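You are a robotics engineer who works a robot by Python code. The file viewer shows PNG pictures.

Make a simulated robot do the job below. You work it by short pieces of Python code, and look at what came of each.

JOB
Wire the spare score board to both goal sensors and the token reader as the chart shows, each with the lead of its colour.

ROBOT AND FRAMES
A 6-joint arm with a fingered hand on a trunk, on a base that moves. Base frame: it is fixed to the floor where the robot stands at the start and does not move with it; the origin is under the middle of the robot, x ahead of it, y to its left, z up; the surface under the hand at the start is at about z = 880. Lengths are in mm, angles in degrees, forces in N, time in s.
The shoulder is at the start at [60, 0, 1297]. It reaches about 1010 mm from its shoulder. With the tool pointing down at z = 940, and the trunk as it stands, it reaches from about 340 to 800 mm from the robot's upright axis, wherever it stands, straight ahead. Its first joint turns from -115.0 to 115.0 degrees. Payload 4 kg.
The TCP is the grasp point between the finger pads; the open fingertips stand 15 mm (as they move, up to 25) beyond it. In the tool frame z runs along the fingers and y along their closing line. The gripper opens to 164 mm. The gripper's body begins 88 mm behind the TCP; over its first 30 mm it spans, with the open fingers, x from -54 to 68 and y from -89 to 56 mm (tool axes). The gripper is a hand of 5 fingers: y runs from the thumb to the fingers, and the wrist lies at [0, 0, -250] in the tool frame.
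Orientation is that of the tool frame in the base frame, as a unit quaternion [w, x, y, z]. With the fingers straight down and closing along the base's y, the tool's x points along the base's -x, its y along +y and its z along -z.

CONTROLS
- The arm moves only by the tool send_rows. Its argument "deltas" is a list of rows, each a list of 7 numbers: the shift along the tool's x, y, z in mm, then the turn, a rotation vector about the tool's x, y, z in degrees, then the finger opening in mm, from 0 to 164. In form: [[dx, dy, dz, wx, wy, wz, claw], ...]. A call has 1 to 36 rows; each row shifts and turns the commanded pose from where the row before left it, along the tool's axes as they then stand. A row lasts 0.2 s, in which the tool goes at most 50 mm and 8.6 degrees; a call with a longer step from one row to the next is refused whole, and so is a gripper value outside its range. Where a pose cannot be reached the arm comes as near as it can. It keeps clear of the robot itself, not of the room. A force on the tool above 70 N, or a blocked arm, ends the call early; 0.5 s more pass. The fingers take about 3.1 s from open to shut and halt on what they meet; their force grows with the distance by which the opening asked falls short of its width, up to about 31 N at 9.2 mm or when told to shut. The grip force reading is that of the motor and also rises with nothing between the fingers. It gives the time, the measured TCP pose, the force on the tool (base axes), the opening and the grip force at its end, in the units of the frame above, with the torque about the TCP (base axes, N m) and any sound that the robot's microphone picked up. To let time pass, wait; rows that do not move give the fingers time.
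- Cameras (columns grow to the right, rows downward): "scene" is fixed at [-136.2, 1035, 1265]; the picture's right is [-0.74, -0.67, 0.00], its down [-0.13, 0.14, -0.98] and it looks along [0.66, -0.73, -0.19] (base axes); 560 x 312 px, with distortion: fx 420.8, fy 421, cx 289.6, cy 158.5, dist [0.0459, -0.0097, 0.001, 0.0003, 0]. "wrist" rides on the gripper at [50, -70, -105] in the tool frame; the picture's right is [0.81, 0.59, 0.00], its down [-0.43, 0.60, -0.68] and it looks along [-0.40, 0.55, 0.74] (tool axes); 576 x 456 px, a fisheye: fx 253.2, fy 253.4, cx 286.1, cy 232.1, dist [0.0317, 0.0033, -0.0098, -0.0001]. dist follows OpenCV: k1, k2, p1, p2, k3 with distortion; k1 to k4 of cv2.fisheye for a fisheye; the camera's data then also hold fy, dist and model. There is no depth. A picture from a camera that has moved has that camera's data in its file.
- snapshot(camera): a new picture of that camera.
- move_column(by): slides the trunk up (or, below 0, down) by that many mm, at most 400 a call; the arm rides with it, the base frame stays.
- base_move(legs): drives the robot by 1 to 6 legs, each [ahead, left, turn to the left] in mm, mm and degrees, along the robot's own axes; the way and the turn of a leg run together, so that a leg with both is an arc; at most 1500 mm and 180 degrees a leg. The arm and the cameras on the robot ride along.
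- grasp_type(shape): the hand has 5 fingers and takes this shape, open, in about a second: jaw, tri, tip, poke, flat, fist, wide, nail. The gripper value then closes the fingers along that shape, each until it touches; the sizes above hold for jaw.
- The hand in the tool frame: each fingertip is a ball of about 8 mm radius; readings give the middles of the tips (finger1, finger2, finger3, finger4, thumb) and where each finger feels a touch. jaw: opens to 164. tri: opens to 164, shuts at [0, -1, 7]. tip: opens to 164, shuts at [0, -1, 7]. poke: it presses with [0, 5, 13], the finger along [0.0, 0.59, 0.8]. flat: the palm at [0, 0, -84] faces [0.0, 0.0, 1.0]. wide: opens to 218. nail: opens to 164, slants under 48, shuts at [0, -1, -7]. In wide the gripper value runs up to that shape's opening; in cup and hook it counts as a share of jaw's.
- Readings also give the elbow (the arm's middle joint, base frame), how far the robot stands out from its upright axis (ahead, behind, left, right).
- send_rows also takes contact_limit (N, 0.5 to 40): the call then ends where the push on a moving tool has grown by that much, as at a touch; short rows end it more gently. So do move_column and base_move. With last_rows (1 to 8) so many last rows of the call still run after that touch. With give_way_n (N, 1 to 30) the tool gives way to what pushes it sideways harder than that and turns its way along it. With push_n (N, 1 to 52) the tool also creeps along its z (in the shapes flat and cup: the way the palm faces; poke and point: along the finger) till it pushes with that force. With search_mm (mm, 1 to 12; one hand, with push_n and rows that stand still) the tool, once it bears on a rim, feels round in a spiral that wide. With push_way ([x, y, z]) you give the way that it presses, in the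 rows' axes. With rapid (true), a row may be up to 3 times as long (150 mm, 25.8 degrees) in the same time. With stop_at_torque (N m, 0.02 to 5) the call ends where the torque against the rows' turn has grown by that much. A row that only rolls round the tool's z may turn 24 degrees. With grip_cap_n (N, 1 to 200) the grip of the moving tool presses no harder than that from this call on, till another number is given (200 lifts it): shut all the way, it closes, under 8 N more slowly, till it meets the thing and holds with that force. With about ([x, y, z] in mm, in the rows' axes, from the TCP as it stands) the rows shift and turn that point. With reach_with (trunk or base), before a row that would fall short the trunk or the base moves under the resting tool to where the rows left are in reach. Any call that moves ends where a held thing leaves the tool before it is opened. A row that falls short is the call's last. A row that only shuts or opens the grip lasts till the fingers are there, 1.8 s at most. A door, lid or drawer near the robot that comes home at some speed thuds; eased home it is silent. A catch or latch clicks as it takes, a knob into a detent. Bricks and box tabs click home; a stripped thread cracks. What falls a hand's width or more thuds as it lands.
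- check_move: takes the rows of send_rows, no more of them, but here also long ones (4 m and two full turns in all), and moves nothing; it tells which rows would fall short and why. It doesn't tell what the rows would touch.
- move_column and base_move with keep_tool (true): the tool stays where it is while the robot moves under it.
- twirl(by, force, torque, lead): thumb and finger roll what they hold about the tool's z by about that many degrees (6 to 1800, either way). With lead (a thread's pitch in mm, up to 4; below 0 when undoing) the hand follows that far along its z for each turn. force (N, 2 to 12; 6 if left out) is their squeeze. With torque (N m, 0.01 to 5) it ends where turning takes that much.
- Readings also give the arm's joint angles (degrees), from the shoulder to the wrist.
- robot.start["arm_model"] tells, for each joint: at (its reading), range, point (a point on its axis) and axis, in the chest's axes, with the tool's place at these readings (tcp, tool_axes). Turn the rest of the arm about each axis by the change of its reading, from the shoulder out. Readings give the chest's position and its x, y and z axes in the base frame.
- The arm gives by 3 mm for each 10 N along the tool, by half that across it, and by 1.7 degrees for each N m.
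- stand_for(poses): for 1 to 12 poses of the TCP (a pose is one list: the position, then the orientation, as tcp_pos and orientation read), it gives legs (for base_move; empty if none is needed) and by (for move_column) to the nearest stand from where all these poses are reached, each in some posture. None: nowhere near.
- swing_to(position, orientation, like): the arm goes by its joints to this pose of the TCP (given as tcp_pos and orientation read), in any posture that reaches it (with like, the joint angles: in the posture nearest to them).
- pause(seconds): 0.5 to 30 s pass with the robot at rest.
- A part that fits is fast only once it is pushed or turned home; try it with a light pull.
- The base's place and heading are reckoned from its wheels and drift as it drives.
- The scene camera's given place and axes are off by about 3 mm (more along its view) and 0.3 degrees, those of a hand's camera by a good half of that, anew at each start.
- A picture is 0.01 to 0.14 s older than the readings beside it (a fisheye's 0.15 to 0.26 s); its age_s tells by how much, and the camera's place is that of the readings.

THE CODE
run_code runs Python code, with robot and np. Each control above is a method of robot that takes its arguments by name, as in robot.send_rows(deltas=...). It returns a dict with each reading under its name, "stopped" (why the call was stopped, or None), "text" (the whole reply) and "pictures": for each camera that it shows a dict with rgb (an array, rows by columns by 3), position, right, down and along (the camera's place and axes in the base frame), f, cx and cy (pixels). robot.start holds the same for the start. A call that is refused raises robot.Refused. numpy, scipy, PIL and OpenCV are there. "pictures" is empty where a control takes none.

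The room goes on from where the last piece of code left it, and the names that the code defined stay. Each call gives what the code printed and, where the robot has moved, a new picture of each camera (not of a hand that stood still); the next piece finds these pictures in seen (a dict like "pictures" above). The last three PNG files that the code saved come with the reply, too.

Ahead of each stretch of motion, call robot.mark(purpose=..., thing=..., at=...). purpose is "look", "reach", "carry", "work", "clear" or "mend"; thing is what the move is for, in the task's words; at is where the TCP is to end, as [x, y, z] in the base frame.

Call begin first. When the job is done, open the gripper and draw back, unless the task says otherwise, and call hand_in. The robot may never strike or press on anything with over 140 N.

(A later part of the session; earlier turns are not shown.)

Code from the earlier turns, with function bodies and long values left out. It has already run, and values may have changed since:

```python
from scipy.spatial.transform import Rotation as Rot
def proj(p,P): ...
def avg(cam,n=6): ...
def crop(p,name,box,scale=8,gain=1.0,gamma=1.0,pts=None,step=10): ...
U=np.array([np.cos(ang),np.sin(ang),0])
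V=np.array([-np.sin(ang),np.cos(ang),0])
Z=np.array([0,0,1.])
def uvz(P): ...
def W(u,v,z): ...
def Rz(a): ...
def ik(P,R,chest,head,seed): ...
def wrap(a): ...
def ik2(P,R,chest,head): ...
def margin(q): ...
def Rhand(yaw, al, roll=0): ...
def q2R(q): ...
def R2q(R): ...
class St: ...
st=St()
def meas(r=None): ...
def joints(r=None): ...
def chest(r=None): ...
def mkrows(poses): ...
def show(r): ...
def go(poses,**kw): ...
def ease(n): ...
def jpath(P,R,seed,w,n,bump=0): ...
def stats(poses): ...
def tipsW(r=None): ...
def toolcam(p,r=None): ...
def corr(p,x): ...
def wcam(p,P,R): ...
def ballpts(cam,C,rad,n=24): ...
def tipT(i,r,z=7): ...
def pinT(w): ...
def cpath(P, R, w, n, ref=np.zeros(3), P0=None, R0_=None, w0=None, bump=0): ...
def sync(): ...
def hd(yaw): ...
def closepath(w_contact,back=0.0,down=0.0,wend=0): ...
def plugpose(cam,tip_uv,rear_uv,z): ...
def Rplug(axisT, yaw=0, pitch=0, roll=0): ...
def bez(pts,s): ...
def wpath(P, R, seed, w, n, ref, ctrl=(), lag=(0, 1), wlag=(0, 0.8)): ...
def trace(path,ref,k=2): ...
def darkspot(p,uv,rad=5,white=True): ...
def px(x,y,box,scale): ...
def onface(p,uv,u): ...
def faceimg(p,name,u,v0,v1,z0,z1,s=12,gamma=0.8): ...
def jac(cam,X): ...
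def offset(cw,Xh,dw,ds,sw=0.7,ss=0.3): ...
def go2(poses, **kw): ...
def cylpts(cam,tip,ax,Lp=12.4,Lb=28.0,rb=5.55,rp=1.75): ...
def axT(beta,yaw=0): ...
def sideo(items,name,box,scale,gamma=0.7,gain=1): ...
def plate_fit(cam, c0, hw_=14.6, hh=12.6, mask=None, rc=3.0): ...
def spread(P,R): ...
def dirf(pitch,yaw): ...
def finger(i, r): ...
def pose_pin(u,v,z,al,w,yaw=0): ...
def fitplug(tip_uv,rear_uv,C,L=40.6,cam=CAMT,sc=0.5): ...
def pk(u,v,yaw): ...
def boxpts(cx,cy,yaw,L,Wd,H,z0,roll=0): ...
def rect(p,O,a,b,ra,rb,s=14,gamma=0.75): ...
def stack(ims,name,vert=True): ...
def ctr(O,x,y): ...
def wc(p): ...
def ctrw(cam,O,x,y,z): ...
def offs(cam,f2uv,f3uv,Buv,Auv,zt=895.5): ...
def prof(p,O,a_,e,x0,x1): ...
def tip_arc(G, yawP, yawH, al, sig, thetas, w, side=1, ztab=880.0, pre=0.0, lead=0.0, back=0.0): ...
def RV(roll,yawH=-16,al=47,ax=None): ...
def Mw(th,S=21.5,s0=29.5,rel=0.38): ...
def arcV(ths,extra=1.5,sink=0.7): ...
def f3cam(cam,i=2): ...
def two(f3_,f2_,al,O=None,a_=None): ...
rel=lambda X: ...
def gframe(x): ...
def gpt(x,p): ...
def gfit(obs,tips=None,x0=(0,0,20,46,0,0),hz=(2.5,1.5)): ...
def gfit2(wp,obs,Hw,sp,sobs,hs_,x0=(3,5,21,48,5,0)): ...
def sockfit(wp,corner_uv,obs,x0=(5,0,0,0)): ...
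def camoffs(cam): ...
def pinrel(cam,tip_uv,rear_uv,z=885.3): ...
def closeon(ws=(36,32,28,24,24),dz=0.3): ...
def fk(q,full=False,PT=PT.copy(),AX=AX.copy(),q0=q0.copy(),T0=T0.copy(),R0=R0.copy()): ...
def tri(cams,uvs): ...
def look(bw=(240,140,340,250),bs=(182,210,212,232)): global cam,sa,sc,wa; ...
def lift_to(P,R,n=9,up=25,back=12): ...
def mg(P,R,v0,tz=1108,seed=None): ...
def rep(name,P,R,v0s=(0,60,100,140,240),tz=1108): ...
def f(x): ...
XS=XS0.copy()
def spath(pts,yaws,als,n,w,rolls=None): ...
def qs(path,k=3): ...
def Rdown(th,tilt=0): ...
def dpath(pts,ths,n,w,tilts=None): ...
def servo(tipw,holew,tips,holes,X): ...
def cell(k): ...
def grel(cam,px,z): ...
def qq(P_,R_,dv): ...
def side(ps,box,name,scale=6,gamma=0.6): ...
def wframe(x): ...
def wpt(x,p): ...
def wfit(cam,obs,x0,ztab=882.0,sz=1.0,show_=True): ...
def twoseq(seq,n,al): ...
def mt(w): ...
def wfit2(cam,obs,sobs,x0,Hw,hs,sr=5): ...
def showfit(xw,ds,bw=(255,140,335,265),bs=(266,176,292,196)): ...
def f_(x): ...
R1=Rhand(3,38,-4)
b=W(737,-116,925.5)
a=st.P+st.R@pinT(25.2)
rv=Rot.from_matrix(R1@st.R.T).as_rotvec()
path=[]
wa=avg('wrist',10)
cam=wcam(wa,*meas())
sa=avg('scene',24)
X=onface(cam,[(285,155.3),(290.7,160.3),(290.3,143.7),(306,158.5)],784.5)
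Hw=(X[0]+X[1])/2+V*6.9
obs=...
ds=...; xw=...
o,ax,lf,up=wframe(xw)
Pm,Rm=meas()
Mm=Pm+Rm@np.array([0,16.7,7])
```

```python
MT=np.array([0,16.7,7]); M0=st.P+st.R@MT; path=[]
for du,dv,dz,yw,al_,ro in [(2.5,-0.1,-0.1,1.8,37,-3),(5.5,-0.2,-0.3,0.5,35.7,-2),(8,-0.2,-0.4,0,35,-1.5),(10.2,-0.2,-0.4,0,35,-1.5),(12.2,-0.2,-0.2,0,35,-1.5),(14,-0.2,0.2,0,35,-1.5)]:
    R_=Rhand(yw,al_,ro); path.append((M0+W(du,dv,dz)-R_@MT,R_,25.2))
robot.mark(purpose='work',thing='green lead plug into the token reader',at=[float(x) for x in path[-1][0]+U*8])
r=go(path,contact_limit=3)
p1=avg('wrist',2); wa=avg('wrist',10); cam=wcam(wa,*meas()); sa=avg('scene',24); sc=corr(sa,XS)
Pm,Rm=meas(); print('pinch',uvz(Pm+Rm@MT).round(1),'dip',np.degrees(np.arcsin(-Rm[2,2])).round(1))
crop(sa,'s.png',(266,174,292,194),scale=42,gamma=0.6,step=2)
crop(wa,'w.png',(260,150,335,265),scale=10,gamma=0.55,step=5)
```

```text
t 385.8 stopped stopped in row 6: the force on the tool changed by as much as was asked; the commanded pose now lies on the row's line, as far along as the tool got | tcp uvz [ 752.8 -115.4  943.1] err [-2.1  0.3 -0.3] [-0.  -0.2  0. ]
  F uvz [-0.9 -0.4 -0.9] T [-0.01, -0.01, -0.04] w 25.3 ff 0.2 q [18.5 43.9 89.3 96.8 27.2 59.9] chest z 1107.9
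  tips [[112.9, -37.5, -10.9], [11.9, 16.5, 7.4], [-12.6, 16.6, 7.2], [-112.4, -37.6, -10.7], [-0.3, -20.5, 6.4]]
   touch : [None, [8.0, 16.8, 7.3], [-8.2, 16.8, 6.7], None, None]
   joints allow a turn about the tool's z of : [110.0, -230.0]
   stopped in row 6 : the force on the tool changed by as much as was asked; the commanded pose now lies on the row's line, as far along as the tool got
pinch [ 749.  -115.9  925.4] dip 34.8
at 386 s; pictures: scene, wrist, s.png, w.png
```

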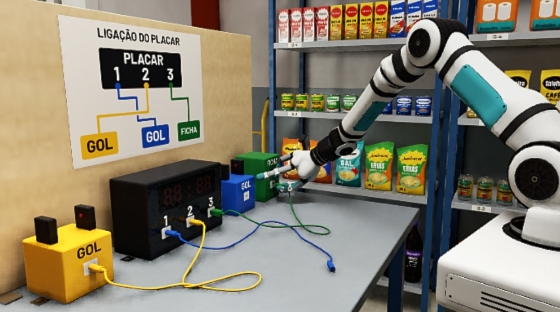

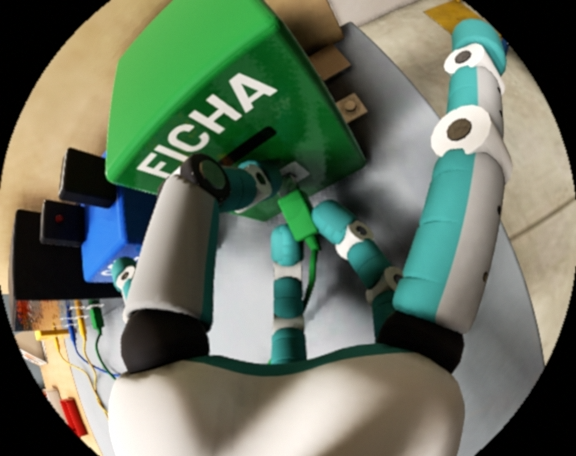

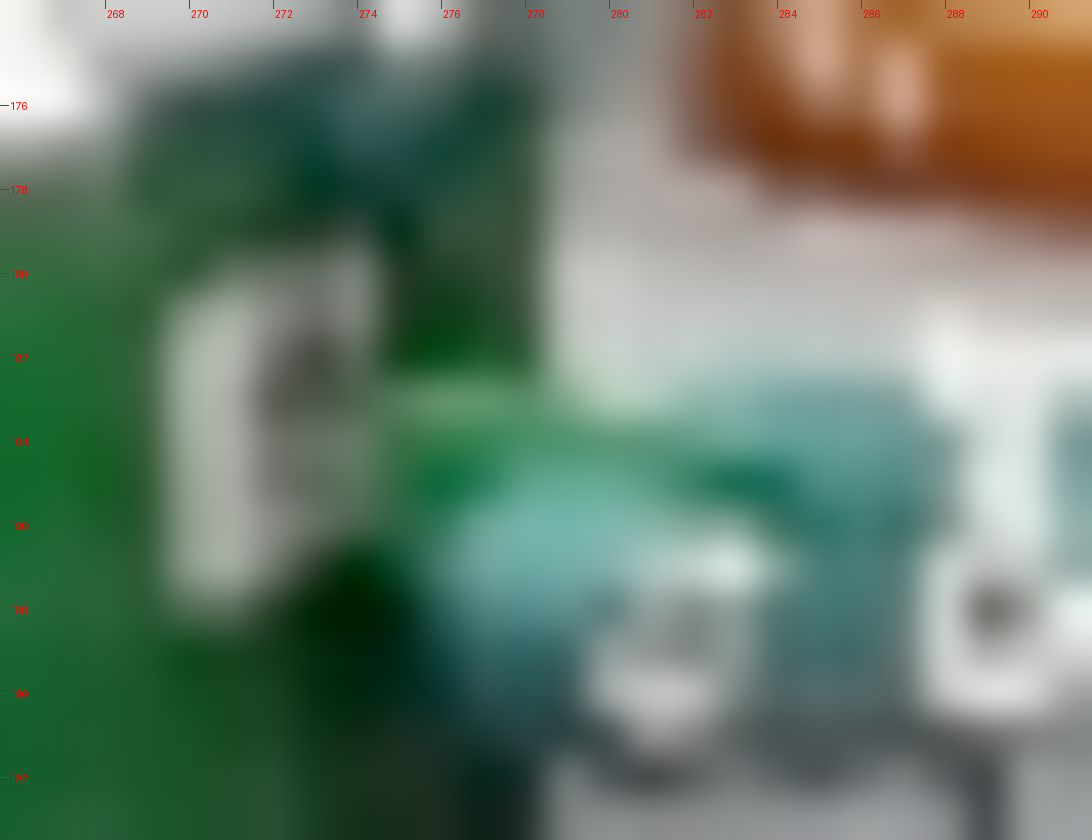

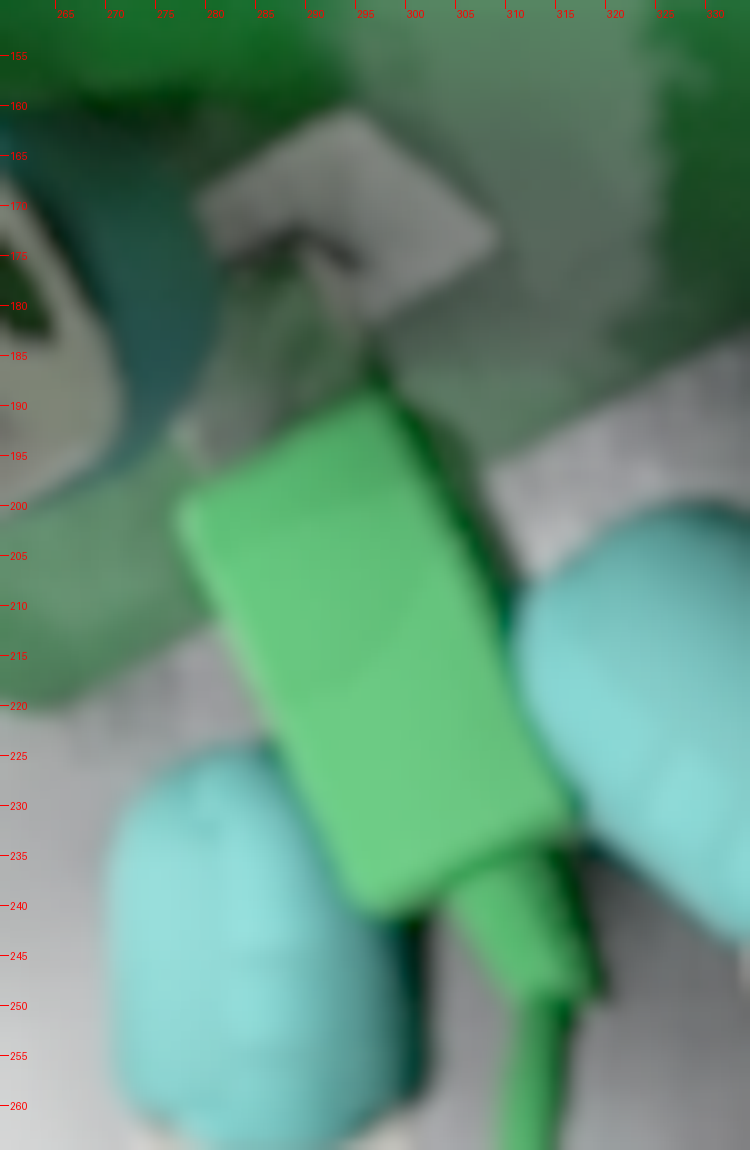

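```python
X=onface(cam,[(289.3,171.8),(297,176.8),(294.3,159.3),(311,173)],784.5); print([uvz(x).round(1) for x in X])
Hw=(X[0]+X[1])/2+V*6.9; print(uvz(Hw).round(1))
obs={'FL':(276.7,199.5),'FR':(297.3,187.5),'RL':(295.7,242.5),'RR':(317.3,231),'FRb':(305,191),'N0L':(280,197.5),'REL':(315.5,250),'NRt':(288.7,174)}
xw,ds=wfit2(cam,obs,{'FL':(274.7,184.2),'FR':(276.8,182.4),'MR':(281.2,183.7)},[773,-116,925,0,8,0],Hw,(272.3,183.4)); print(ds)
showfit(xw,ds,bw=(260,150,335,265),bs=(266,174,292,194))
o,ax,lf,up=wframe(xw); Mm=Pm+Rm@MT; print('in plug axes',[round(float((Mm-o)@e),1) for e in (ax,lf,up)],'thumb',uvz(tipsW()[4]).round(1))
```

```text
[array([ 784.5, -122.1,  929.5]), array([ 784.5, -122.3,  918.8]), array([ 784.5, -130.7,  938.8]), array([ 784.5, -130.8,  913.5])]
[ 784.5 -115.3  924.1]
shoulder [ 774.3 -114.3  920.4] yaw,pitch,roll [-0.3  8.4 -0.5] scale 1.07 cost 8.2 sd [0.4 0.3 0.7 0.8 1.9 2.  0. ]
hole - tip [-2.5 -0.9  1.9]
[ 0.36786218 -1.04859069]
in plug axes [-24.3, -1.8, 8.6] thumb [ 769.7 -114.8  956.3]
at 386 s; pictures: s.png, w.png
```

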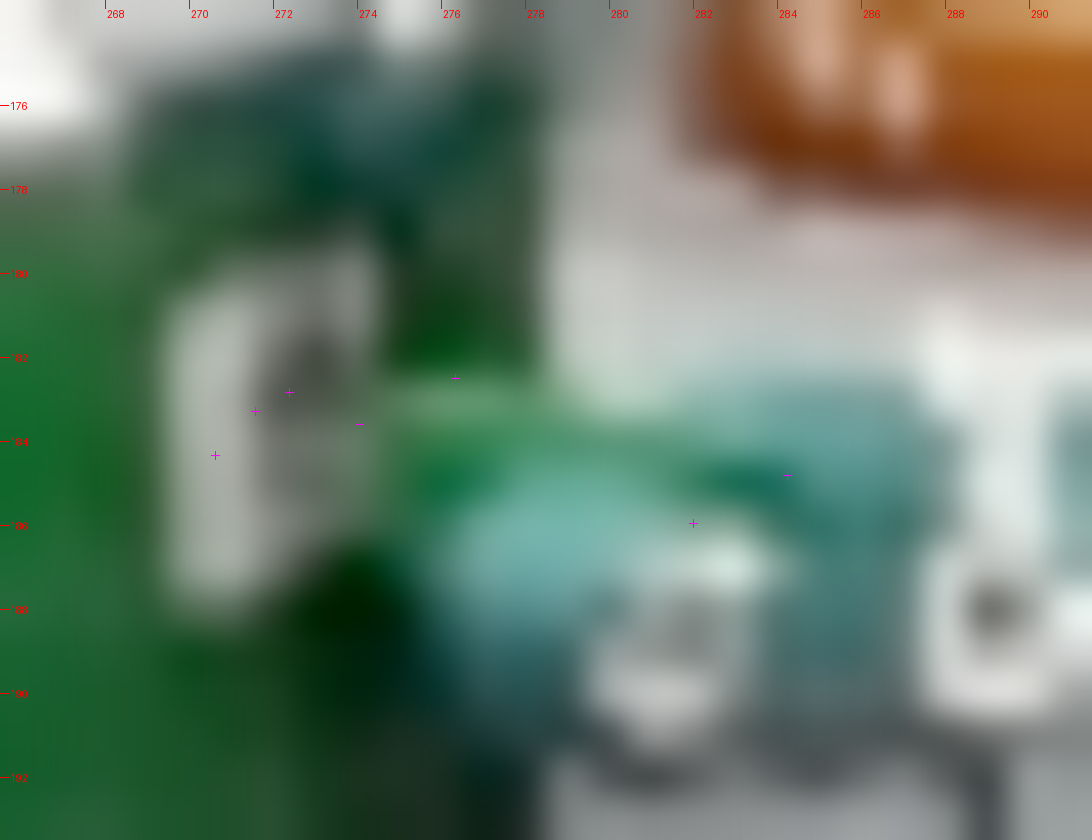

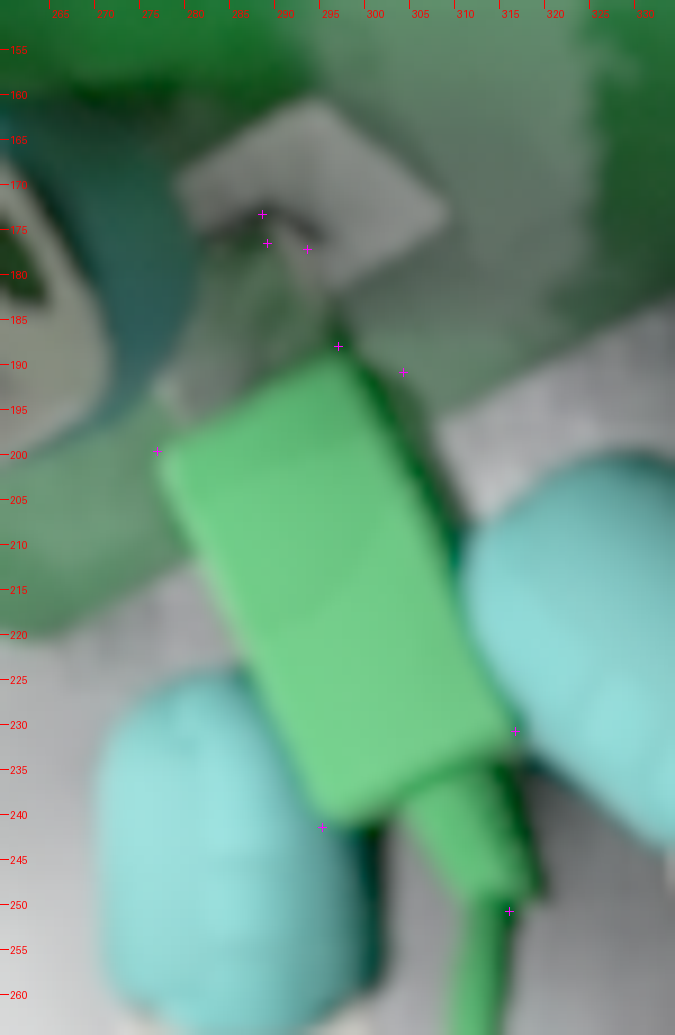

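```python
sync(); st.w=25.2
M0=st.P+st.R@MT; R0_=st.R.copy(); R1=Rhand(0,21); rv=Rot.from_matrix(R1@R0_.T).as_rotvec(); path=[]
for s_,k in zip((0.1,0.28,0.48,0.68,0.88,1),(0.25,0.5,0.7,0.85,0.95,1)):
    R_=Rot.from_rotvec(rv*s_).as_matrix()@R0_; path.append((M0+Z*5.6*k+U*(1.3+3.7*s_)-V*0.6*k-R_@MT,R_,25.2))
r=go(path+[path[-1]]*2)
p1=avg('wrist',2); wa=avg('wrist',10); cam=wcam(wa,*meas()); sa=avg('scene',24); sc=corr(sa,XS)
Pm,Rm=meas(); print('pinch',uvz(Pm+Rm@MT).round(1),'dip',np.degrees(np.arcsin(-Rm[2,2])).round(1))
crop(sa,'s.png',(266,172,292,192),scale=42,gamma=0.6,step=2)
crop(wa,'w.png',(260,155,335,270),scale=10,gamma=0.55,step=5)
```

```text
t 387.8 stopped None | tcp uvz [ 753.8 -117.   947.2] err [ 0.4 -0.5 -1.9] [-0.1  0.3 -0.1]
  F uvz [-5.8  0.3 -1.7] T [-0.03, 0.18, 0.0] w 25.4 ff 0.1 q [ 20.4  46.3  93.3 121.6  40.1  36.2] chest z 1108.1
  tips [[112.9, -37.5, -10.9], [11.9, 16.5, 7.4], [-13.0, 17.7, 7.2], [-112.4, -37.6, -10.7], [-0.3, -20.5, 6.4]]
   mean force : [-5.23, -0.78, -1.85]
   touch : [None, [8.0, 17.2, 7.0], [-7.8, 18.3, 7.3], None, None]
   joints allow a turn about the tool's z of : [130.0, -210.0]
pinch [ 754.2 -117.   929.1] dip 21.4
at 388 s; pictures: scene, wrist, s.png, w.png
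```

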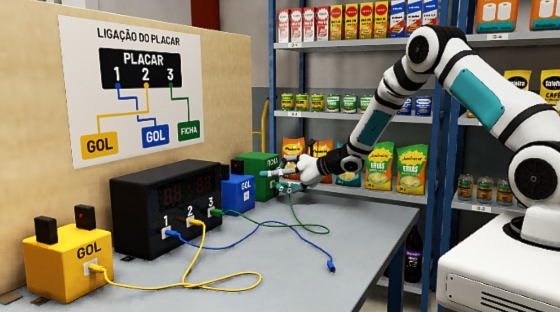

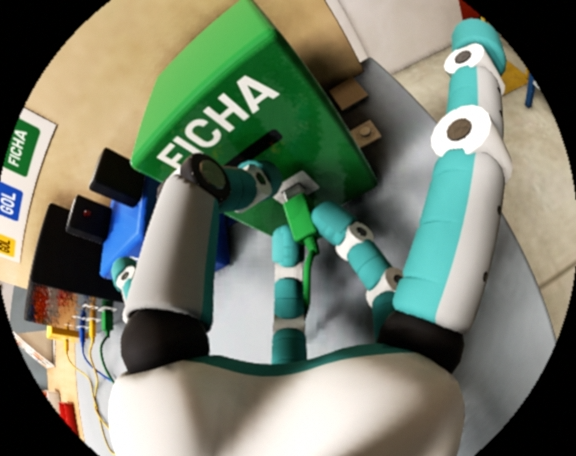

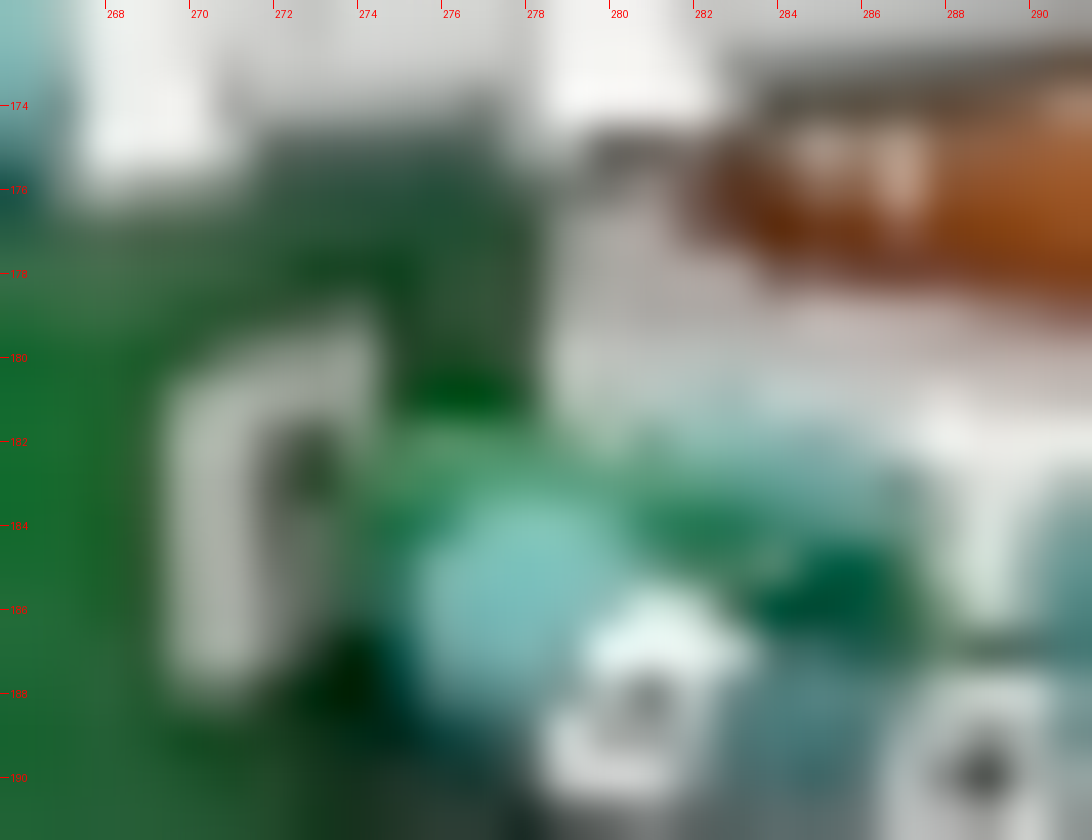

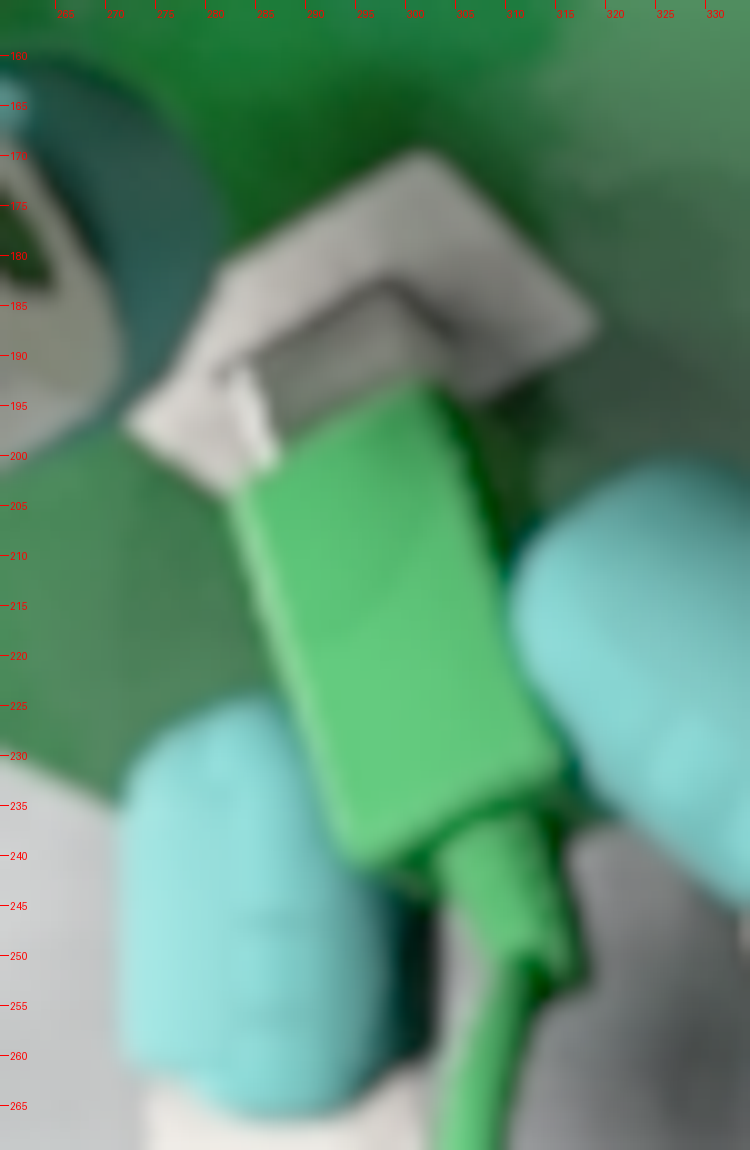

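```python
M0=st.P+st.R@MT; path=[]
for du,dz,al_ in [(0.5,1.2,21),(1.6,1.9,20.5),(3.2,1.9,19.5),(4.8,1.6,18.5),(6.4,1.2,17.5),(8,0.8,16.5),(9.6,0.5,16),(11.2,0.5,16),(12.8,0.5,16)]:
    R_=Rhand(0,al_); path.append((M0+W(du,0,dz)-R_@MT,R_,25.2))
r=go(path,contact_limit=9)
p1=avg('wrist',2); wa=avg('wrist',10); cam=wcam(wa,*meas()); sa=avg('scene',24); sc=corr(sa,XS)
Pm,Rm=meas(); print('pinch',uvz(Pm+Rm@MT).round(1),'dip',np.degrees(np.arcsin(-Rm[2,2])).round(1),'thumb',uvz(tipsW()[4]).round(1))
crop(sa,'s.png',(266,172,292,192),scale=42,gamma=0.6,step=2)
crop(wa,'w.png',(260,155,335,270),scale=10,gamma=0.55,step=5)
```

```text
t 389.9 stopped stopped in row 8: the force on the tool changed by as much as was asked; the commanded pose now lies on the row's line, as far along as the tool got | tcp uvz [ 757.7 -116.4  948.3] err [-7.   0.1 -1.2] [-0.2  0.8 -0.1]
  F uvz [-1.3  0.8 -3.1] T [-0.05, 0.06, -0.01] w 24.6 ff 0.1 q [ 20.6  48.4  93.1 126.7  45.2  31.4] chest z 1108.8
  tips [[112.9, -37.5, -10.9], [12.8, 16.1, 7.2], [-12.8, 15.8, 7.3], [-112.4, -37.6, -10.7], [-0.3, -20.5, 6.4]]
   touch : [None, [7.5, 15.8, 6.6], [-7.9, 16.0, 7.1], None, None]
   joints allow a turn about the tool's z of : [140.0, -200.0]
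   stopped in row 8 : the force on the tool changed by as much as was asked; the commanded pose now lies on the row's line, as far along as the tool got
pinch [ 759.5 -116.4  930.3] dip 16.8 thumb [ 769.7 -116.1  966.1]
at 390 s; pictures: scene, wrist, s.png, w.png
```

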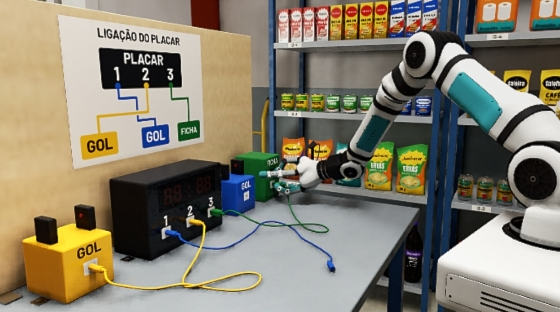

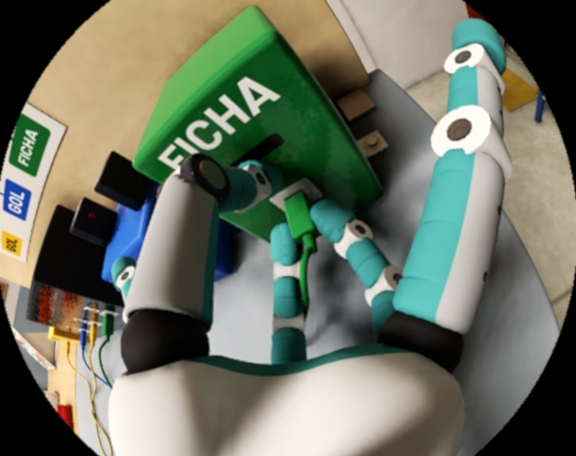

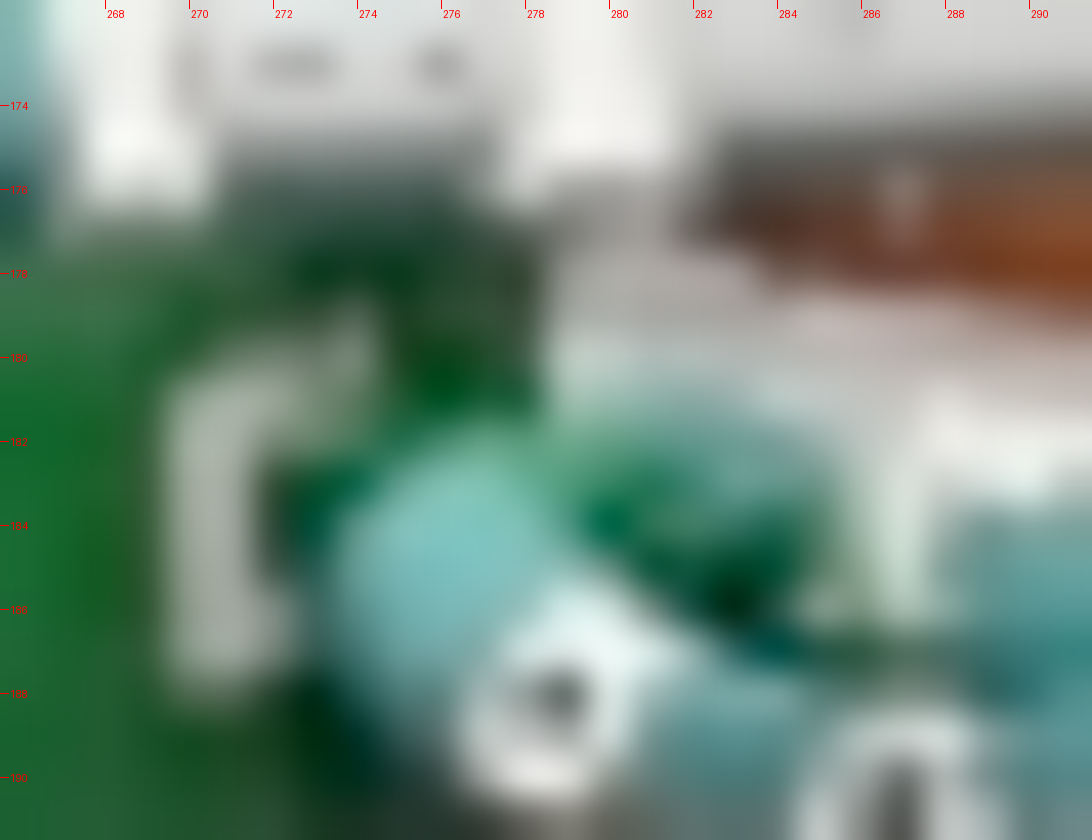

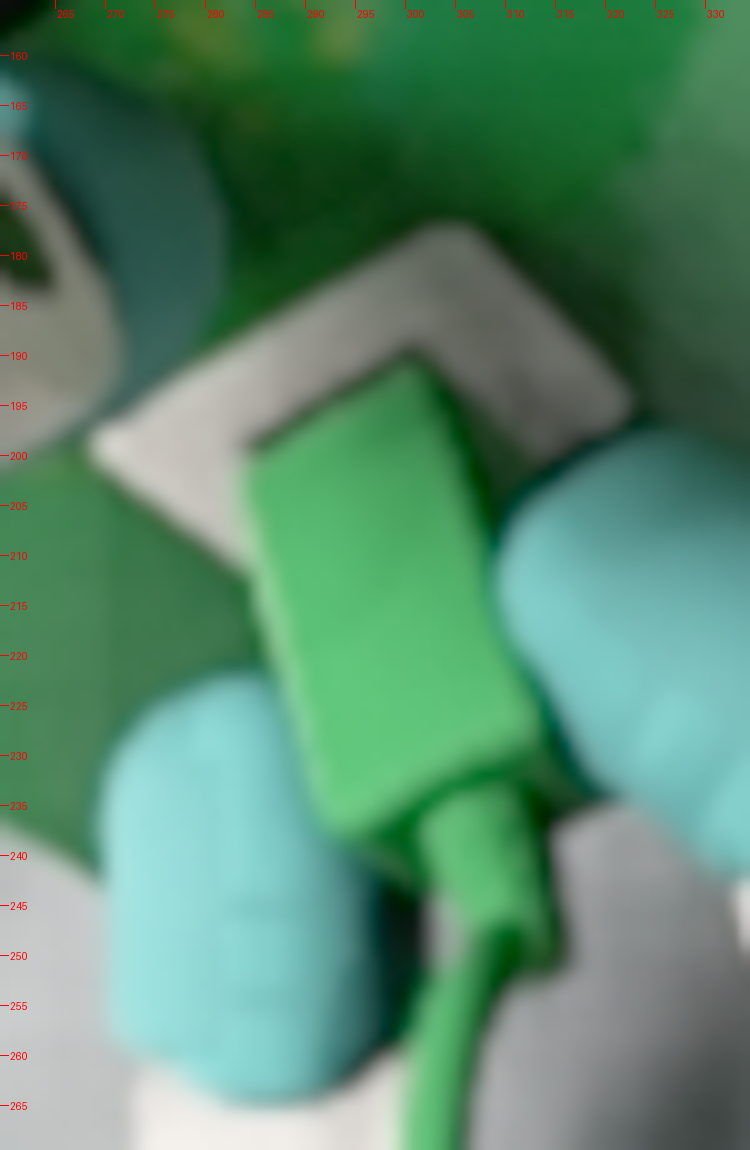

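```python
sync(); st.w=25.2; P0=st.P.copy(); R_=st.R.copy()
path=[(P0+U*d-Z*1.5*min(d/3,1),R_,25.2) for d in np.arange(1.5,16.6,1.5)]
r=go(path,contact_limit=19)
p1=avg('wrist',2); wa=avg('wrist',10); cam=wcam(wa,*meas())
Pm,Rm=meas(); print('pinch',uvz(Pm+Rm@MT).round(1),'thumb',uvz(tipsW()[4]).round(1))
crop(wa,'w.png',(260,155,335,270),scale=9,gamma=0.55,step=5)
```

```text
t 392.5 stopped stopped in row 11: the force on the tool changed by as much as was asked; the commanded pose now lies on the row's line, as far along as the tool got | tcp uvz [ 761.9 -117.2  948.7] err [-12.3  -0.8   1.9] [ 0.1 -0.2  0.1]
  F uvz [-9.2  1.3  0.9] T [-0.05, 0.21, 0.0] w 25.7 ff 0.0 q [ 20.3  48.8  92.2 126.6  44.9  31.7] chest z 1108.4
  tips [[112.9, -37.5, -10.9], [13.4, 17.5, 6.4], [-13.6, 16.7, 7.0], [-112.4, -37.6, -10.7], [0.3, -20.9, 6.2]]
   touch : [None, [7.6, 17.3, 7.3], [-8.6, 17.2, 7.6], None, None]
   joints allow a turn about the tool's z of : [140.0, -200.0]
   heard : snap
   stopped in row 11 : the force on the tool changed by as much as was asked; the commanded pose now lies on the row's line, as far along as the tool got
pinch [ 763.8 -117.2  930.7] thumb [ 773.9 -117.5  966.9]
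at 393 s; pictures: scene, wrist, w.png
```

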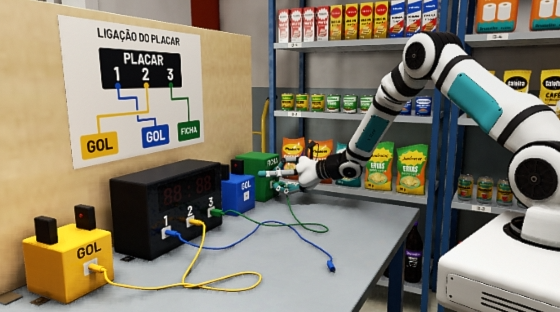

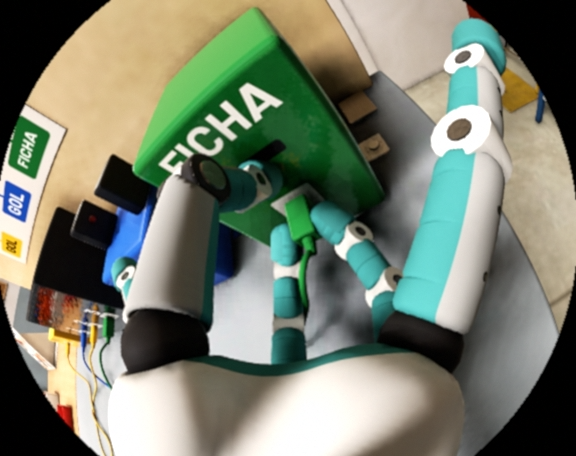

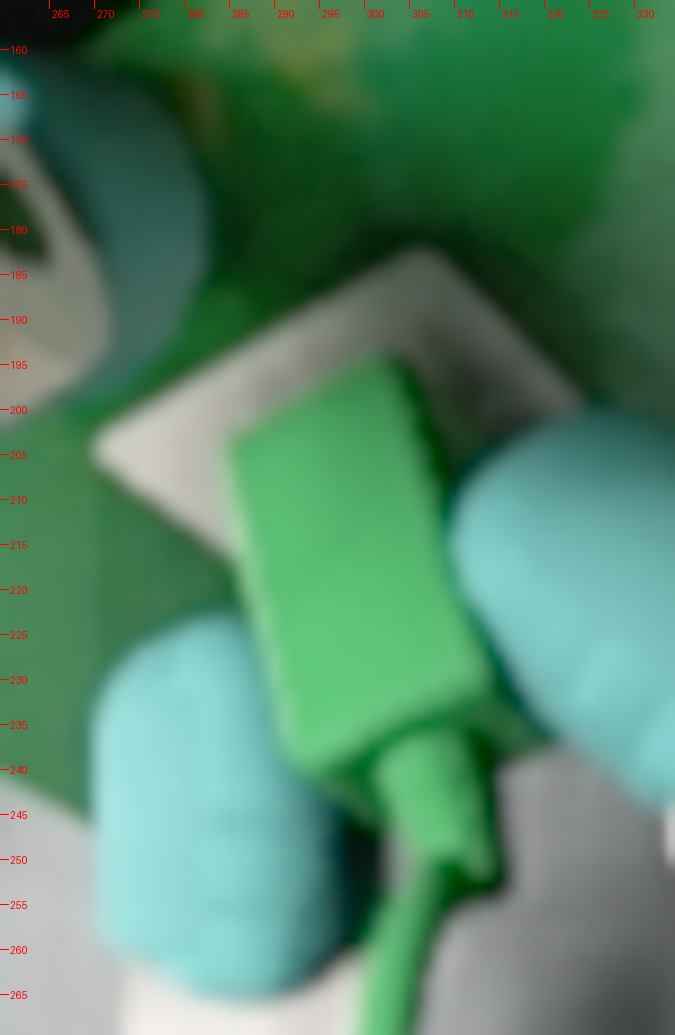

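```python
import inspect
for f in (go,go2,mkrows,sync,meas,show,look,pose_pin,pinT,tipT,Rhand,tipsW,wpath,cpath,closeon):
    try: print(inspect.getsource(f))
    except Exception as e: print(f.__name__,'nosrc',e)
```

```text
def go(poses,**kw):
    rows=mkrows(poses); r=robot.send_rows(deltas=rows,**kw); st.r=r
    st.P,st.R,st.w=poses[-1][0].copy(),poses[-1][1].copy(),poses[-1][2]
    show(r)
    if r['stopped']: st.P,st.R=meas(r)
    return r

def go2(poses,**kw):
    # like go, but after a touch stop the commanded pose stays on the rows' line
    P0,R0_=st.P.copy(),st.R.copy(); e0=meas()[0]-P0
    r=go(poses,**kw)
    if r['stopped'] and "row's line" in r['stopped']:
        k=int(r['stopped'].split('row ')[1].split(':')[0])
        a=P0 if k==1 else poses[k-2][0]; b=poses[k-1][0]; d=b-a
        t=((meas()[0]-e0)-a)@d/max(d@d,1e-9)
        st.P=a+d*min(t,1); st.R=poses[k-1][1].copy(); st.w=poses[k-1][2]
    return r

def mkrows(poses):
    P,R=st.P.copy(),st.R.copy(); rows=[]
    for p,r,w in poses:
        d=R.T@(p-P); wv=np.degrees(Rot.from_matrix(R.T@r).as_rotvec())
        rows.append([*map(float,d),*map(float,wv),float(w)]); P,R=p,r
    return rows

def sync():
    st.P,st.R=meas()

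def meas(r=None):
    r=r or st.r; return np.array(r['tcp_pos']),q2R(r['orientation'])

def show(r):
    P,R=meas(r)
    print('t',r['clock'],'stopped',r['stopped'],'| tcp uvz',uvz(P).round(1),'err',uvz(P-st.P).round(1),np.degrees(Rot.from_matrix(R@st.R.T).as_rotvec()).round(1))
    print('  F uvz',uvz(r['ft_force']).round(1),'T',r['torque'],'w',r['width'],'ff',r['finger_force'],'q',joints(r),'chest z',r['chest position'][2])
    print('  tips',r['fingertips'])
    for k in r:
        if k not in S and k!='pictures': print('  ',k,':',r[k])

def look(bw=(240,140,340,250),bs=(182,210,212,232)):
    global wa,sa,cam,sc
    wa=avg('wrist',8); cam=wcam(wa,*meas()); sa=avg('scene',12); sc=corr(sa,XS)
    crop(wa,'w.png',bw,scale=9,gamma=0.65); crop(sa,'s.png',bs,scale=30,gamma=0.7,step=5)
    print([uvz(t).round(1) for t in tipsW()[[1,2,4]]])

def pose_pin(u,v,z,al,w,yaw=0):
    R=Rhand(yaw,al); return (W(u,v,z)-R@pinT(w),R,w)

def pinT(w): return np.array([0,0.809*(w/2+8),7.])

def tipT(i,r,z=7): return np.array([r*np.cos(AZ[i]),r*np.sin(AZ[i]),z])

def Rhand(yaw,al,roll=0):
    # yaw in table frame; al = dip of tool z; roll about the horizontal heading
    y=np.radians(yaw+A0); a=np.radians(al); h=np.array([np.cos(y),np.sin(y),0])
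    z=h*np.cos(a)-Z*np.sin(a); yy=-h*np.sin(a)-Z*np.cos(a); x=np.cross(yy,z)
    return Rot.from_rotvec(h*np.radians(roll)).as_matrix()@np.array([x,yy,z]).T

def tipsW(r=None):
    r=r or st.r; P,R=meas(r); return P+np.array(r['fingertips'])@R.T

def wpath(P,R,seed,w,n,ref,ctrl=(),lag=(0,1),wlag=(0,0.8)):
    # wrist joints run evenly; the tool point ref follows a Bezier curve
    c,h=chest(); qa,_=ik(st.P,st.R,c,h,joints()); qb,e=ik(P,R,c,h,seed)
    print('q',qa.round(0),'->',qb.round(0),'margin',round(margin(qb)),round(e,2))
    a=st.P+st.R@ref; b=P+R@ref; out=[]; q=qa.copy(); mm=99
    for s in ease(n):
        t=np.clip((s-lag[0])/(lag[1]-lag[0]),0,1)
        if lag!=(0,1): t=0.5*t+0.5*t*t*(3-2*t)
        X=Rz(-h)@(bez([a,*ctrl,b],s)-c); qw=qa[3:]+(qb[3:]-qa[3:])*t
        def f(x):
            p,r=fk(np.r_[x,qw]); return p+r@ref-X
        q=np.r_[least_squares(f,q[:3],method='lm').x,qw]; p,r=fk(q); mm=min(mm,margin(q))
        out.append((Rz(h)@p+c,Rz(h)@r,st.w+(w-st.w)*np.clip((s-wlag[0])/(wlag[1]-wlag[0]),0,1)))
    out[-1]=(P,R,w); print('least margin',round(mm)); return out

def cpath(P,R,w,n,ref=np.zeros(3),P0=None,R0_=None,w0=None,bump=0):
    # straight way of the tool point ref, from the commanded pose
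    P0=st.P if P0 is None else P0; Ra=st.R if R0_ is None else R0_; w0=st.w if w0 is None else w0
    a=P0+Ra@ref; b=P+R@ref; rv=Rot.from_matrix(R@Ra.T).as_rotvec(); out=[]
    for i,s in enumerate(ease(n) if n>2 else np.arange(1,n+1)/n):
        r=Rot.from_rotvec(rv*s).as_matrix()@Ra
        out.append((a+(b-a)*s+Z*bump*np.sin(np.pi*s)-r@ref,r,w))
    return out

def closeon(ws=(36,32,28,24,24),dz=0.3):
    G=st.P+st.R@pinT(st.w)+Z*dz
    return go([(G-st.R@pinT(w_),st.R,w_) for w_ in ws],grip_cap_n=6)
at 393 s; pictures: none, as the robot has not moved
```

```python
print(st.r['text'])
print(uvz(st.P),st.w)
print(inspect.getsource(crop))
px=proj(corr(avg('scene',2),XS),W(786,-116,927.5)); print(px)
look(bw=(220,120,380,280),bs=(int(px[0])-18,int(px[1])-14,int(px[0])+18,int(px[1])+14))
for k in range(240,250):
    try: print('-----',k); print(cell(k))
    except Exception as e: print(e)
```

```text
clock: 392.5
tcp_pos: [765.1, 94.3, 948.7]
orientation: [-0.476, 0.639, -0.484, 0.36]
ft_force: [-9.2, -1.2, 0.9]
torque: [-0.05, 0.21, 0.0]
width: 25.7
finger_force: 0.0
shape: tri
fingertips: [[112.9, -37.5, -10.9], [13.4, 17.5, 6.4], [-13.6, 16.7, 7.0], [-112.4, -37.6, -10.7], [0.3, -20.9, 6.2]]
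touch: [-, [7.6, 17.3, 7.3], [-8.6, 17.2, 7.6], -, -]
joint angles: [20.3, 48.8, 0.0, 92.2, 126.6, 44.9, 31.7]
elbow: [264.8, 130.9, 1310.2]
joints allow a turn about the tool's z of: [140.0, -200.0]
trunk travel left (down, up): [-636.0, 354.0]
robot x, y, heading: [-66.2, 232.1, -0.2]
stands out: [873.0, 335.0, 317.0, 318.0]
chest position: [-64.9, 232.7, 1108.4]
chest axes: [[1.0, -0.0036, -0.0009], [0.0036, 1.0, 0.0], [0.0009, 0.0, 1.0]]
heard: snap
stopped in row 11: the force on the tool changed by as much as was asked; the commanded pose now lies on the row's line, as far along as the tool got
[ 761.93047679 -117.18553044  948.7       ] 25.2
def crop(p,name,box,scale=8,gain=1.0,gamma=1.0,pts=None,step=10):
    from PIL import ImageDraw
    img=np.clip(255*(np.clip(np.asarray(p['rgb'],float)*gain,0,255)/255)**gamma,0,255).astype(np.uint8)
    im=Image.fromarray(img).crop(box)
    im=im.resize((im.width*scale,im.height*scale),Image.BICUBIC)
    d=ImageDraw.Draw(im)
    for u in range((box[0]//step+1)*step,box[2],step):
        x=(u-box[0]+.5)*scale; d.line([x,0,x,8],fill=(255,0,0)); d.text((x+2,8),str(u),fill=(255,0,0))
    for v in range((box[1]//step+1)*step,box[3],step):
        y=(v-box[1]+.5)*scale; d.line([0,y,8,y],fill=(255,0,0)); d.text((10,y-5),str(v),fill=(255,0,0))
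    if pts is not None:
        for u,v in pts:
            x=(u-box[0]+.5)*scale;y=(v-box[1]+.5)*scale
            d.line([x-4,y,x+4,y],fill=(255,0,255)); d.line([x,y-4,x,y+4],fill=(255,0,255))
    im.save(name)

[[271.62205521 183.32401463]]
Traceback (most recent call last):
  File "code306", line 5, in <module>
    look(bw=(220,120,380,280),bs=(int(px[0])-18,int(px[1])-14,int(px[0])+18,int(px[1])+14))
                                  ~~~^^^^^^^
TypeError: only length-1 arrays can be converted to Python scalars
at 393 s; pictures: none, as the robot has not moved
```

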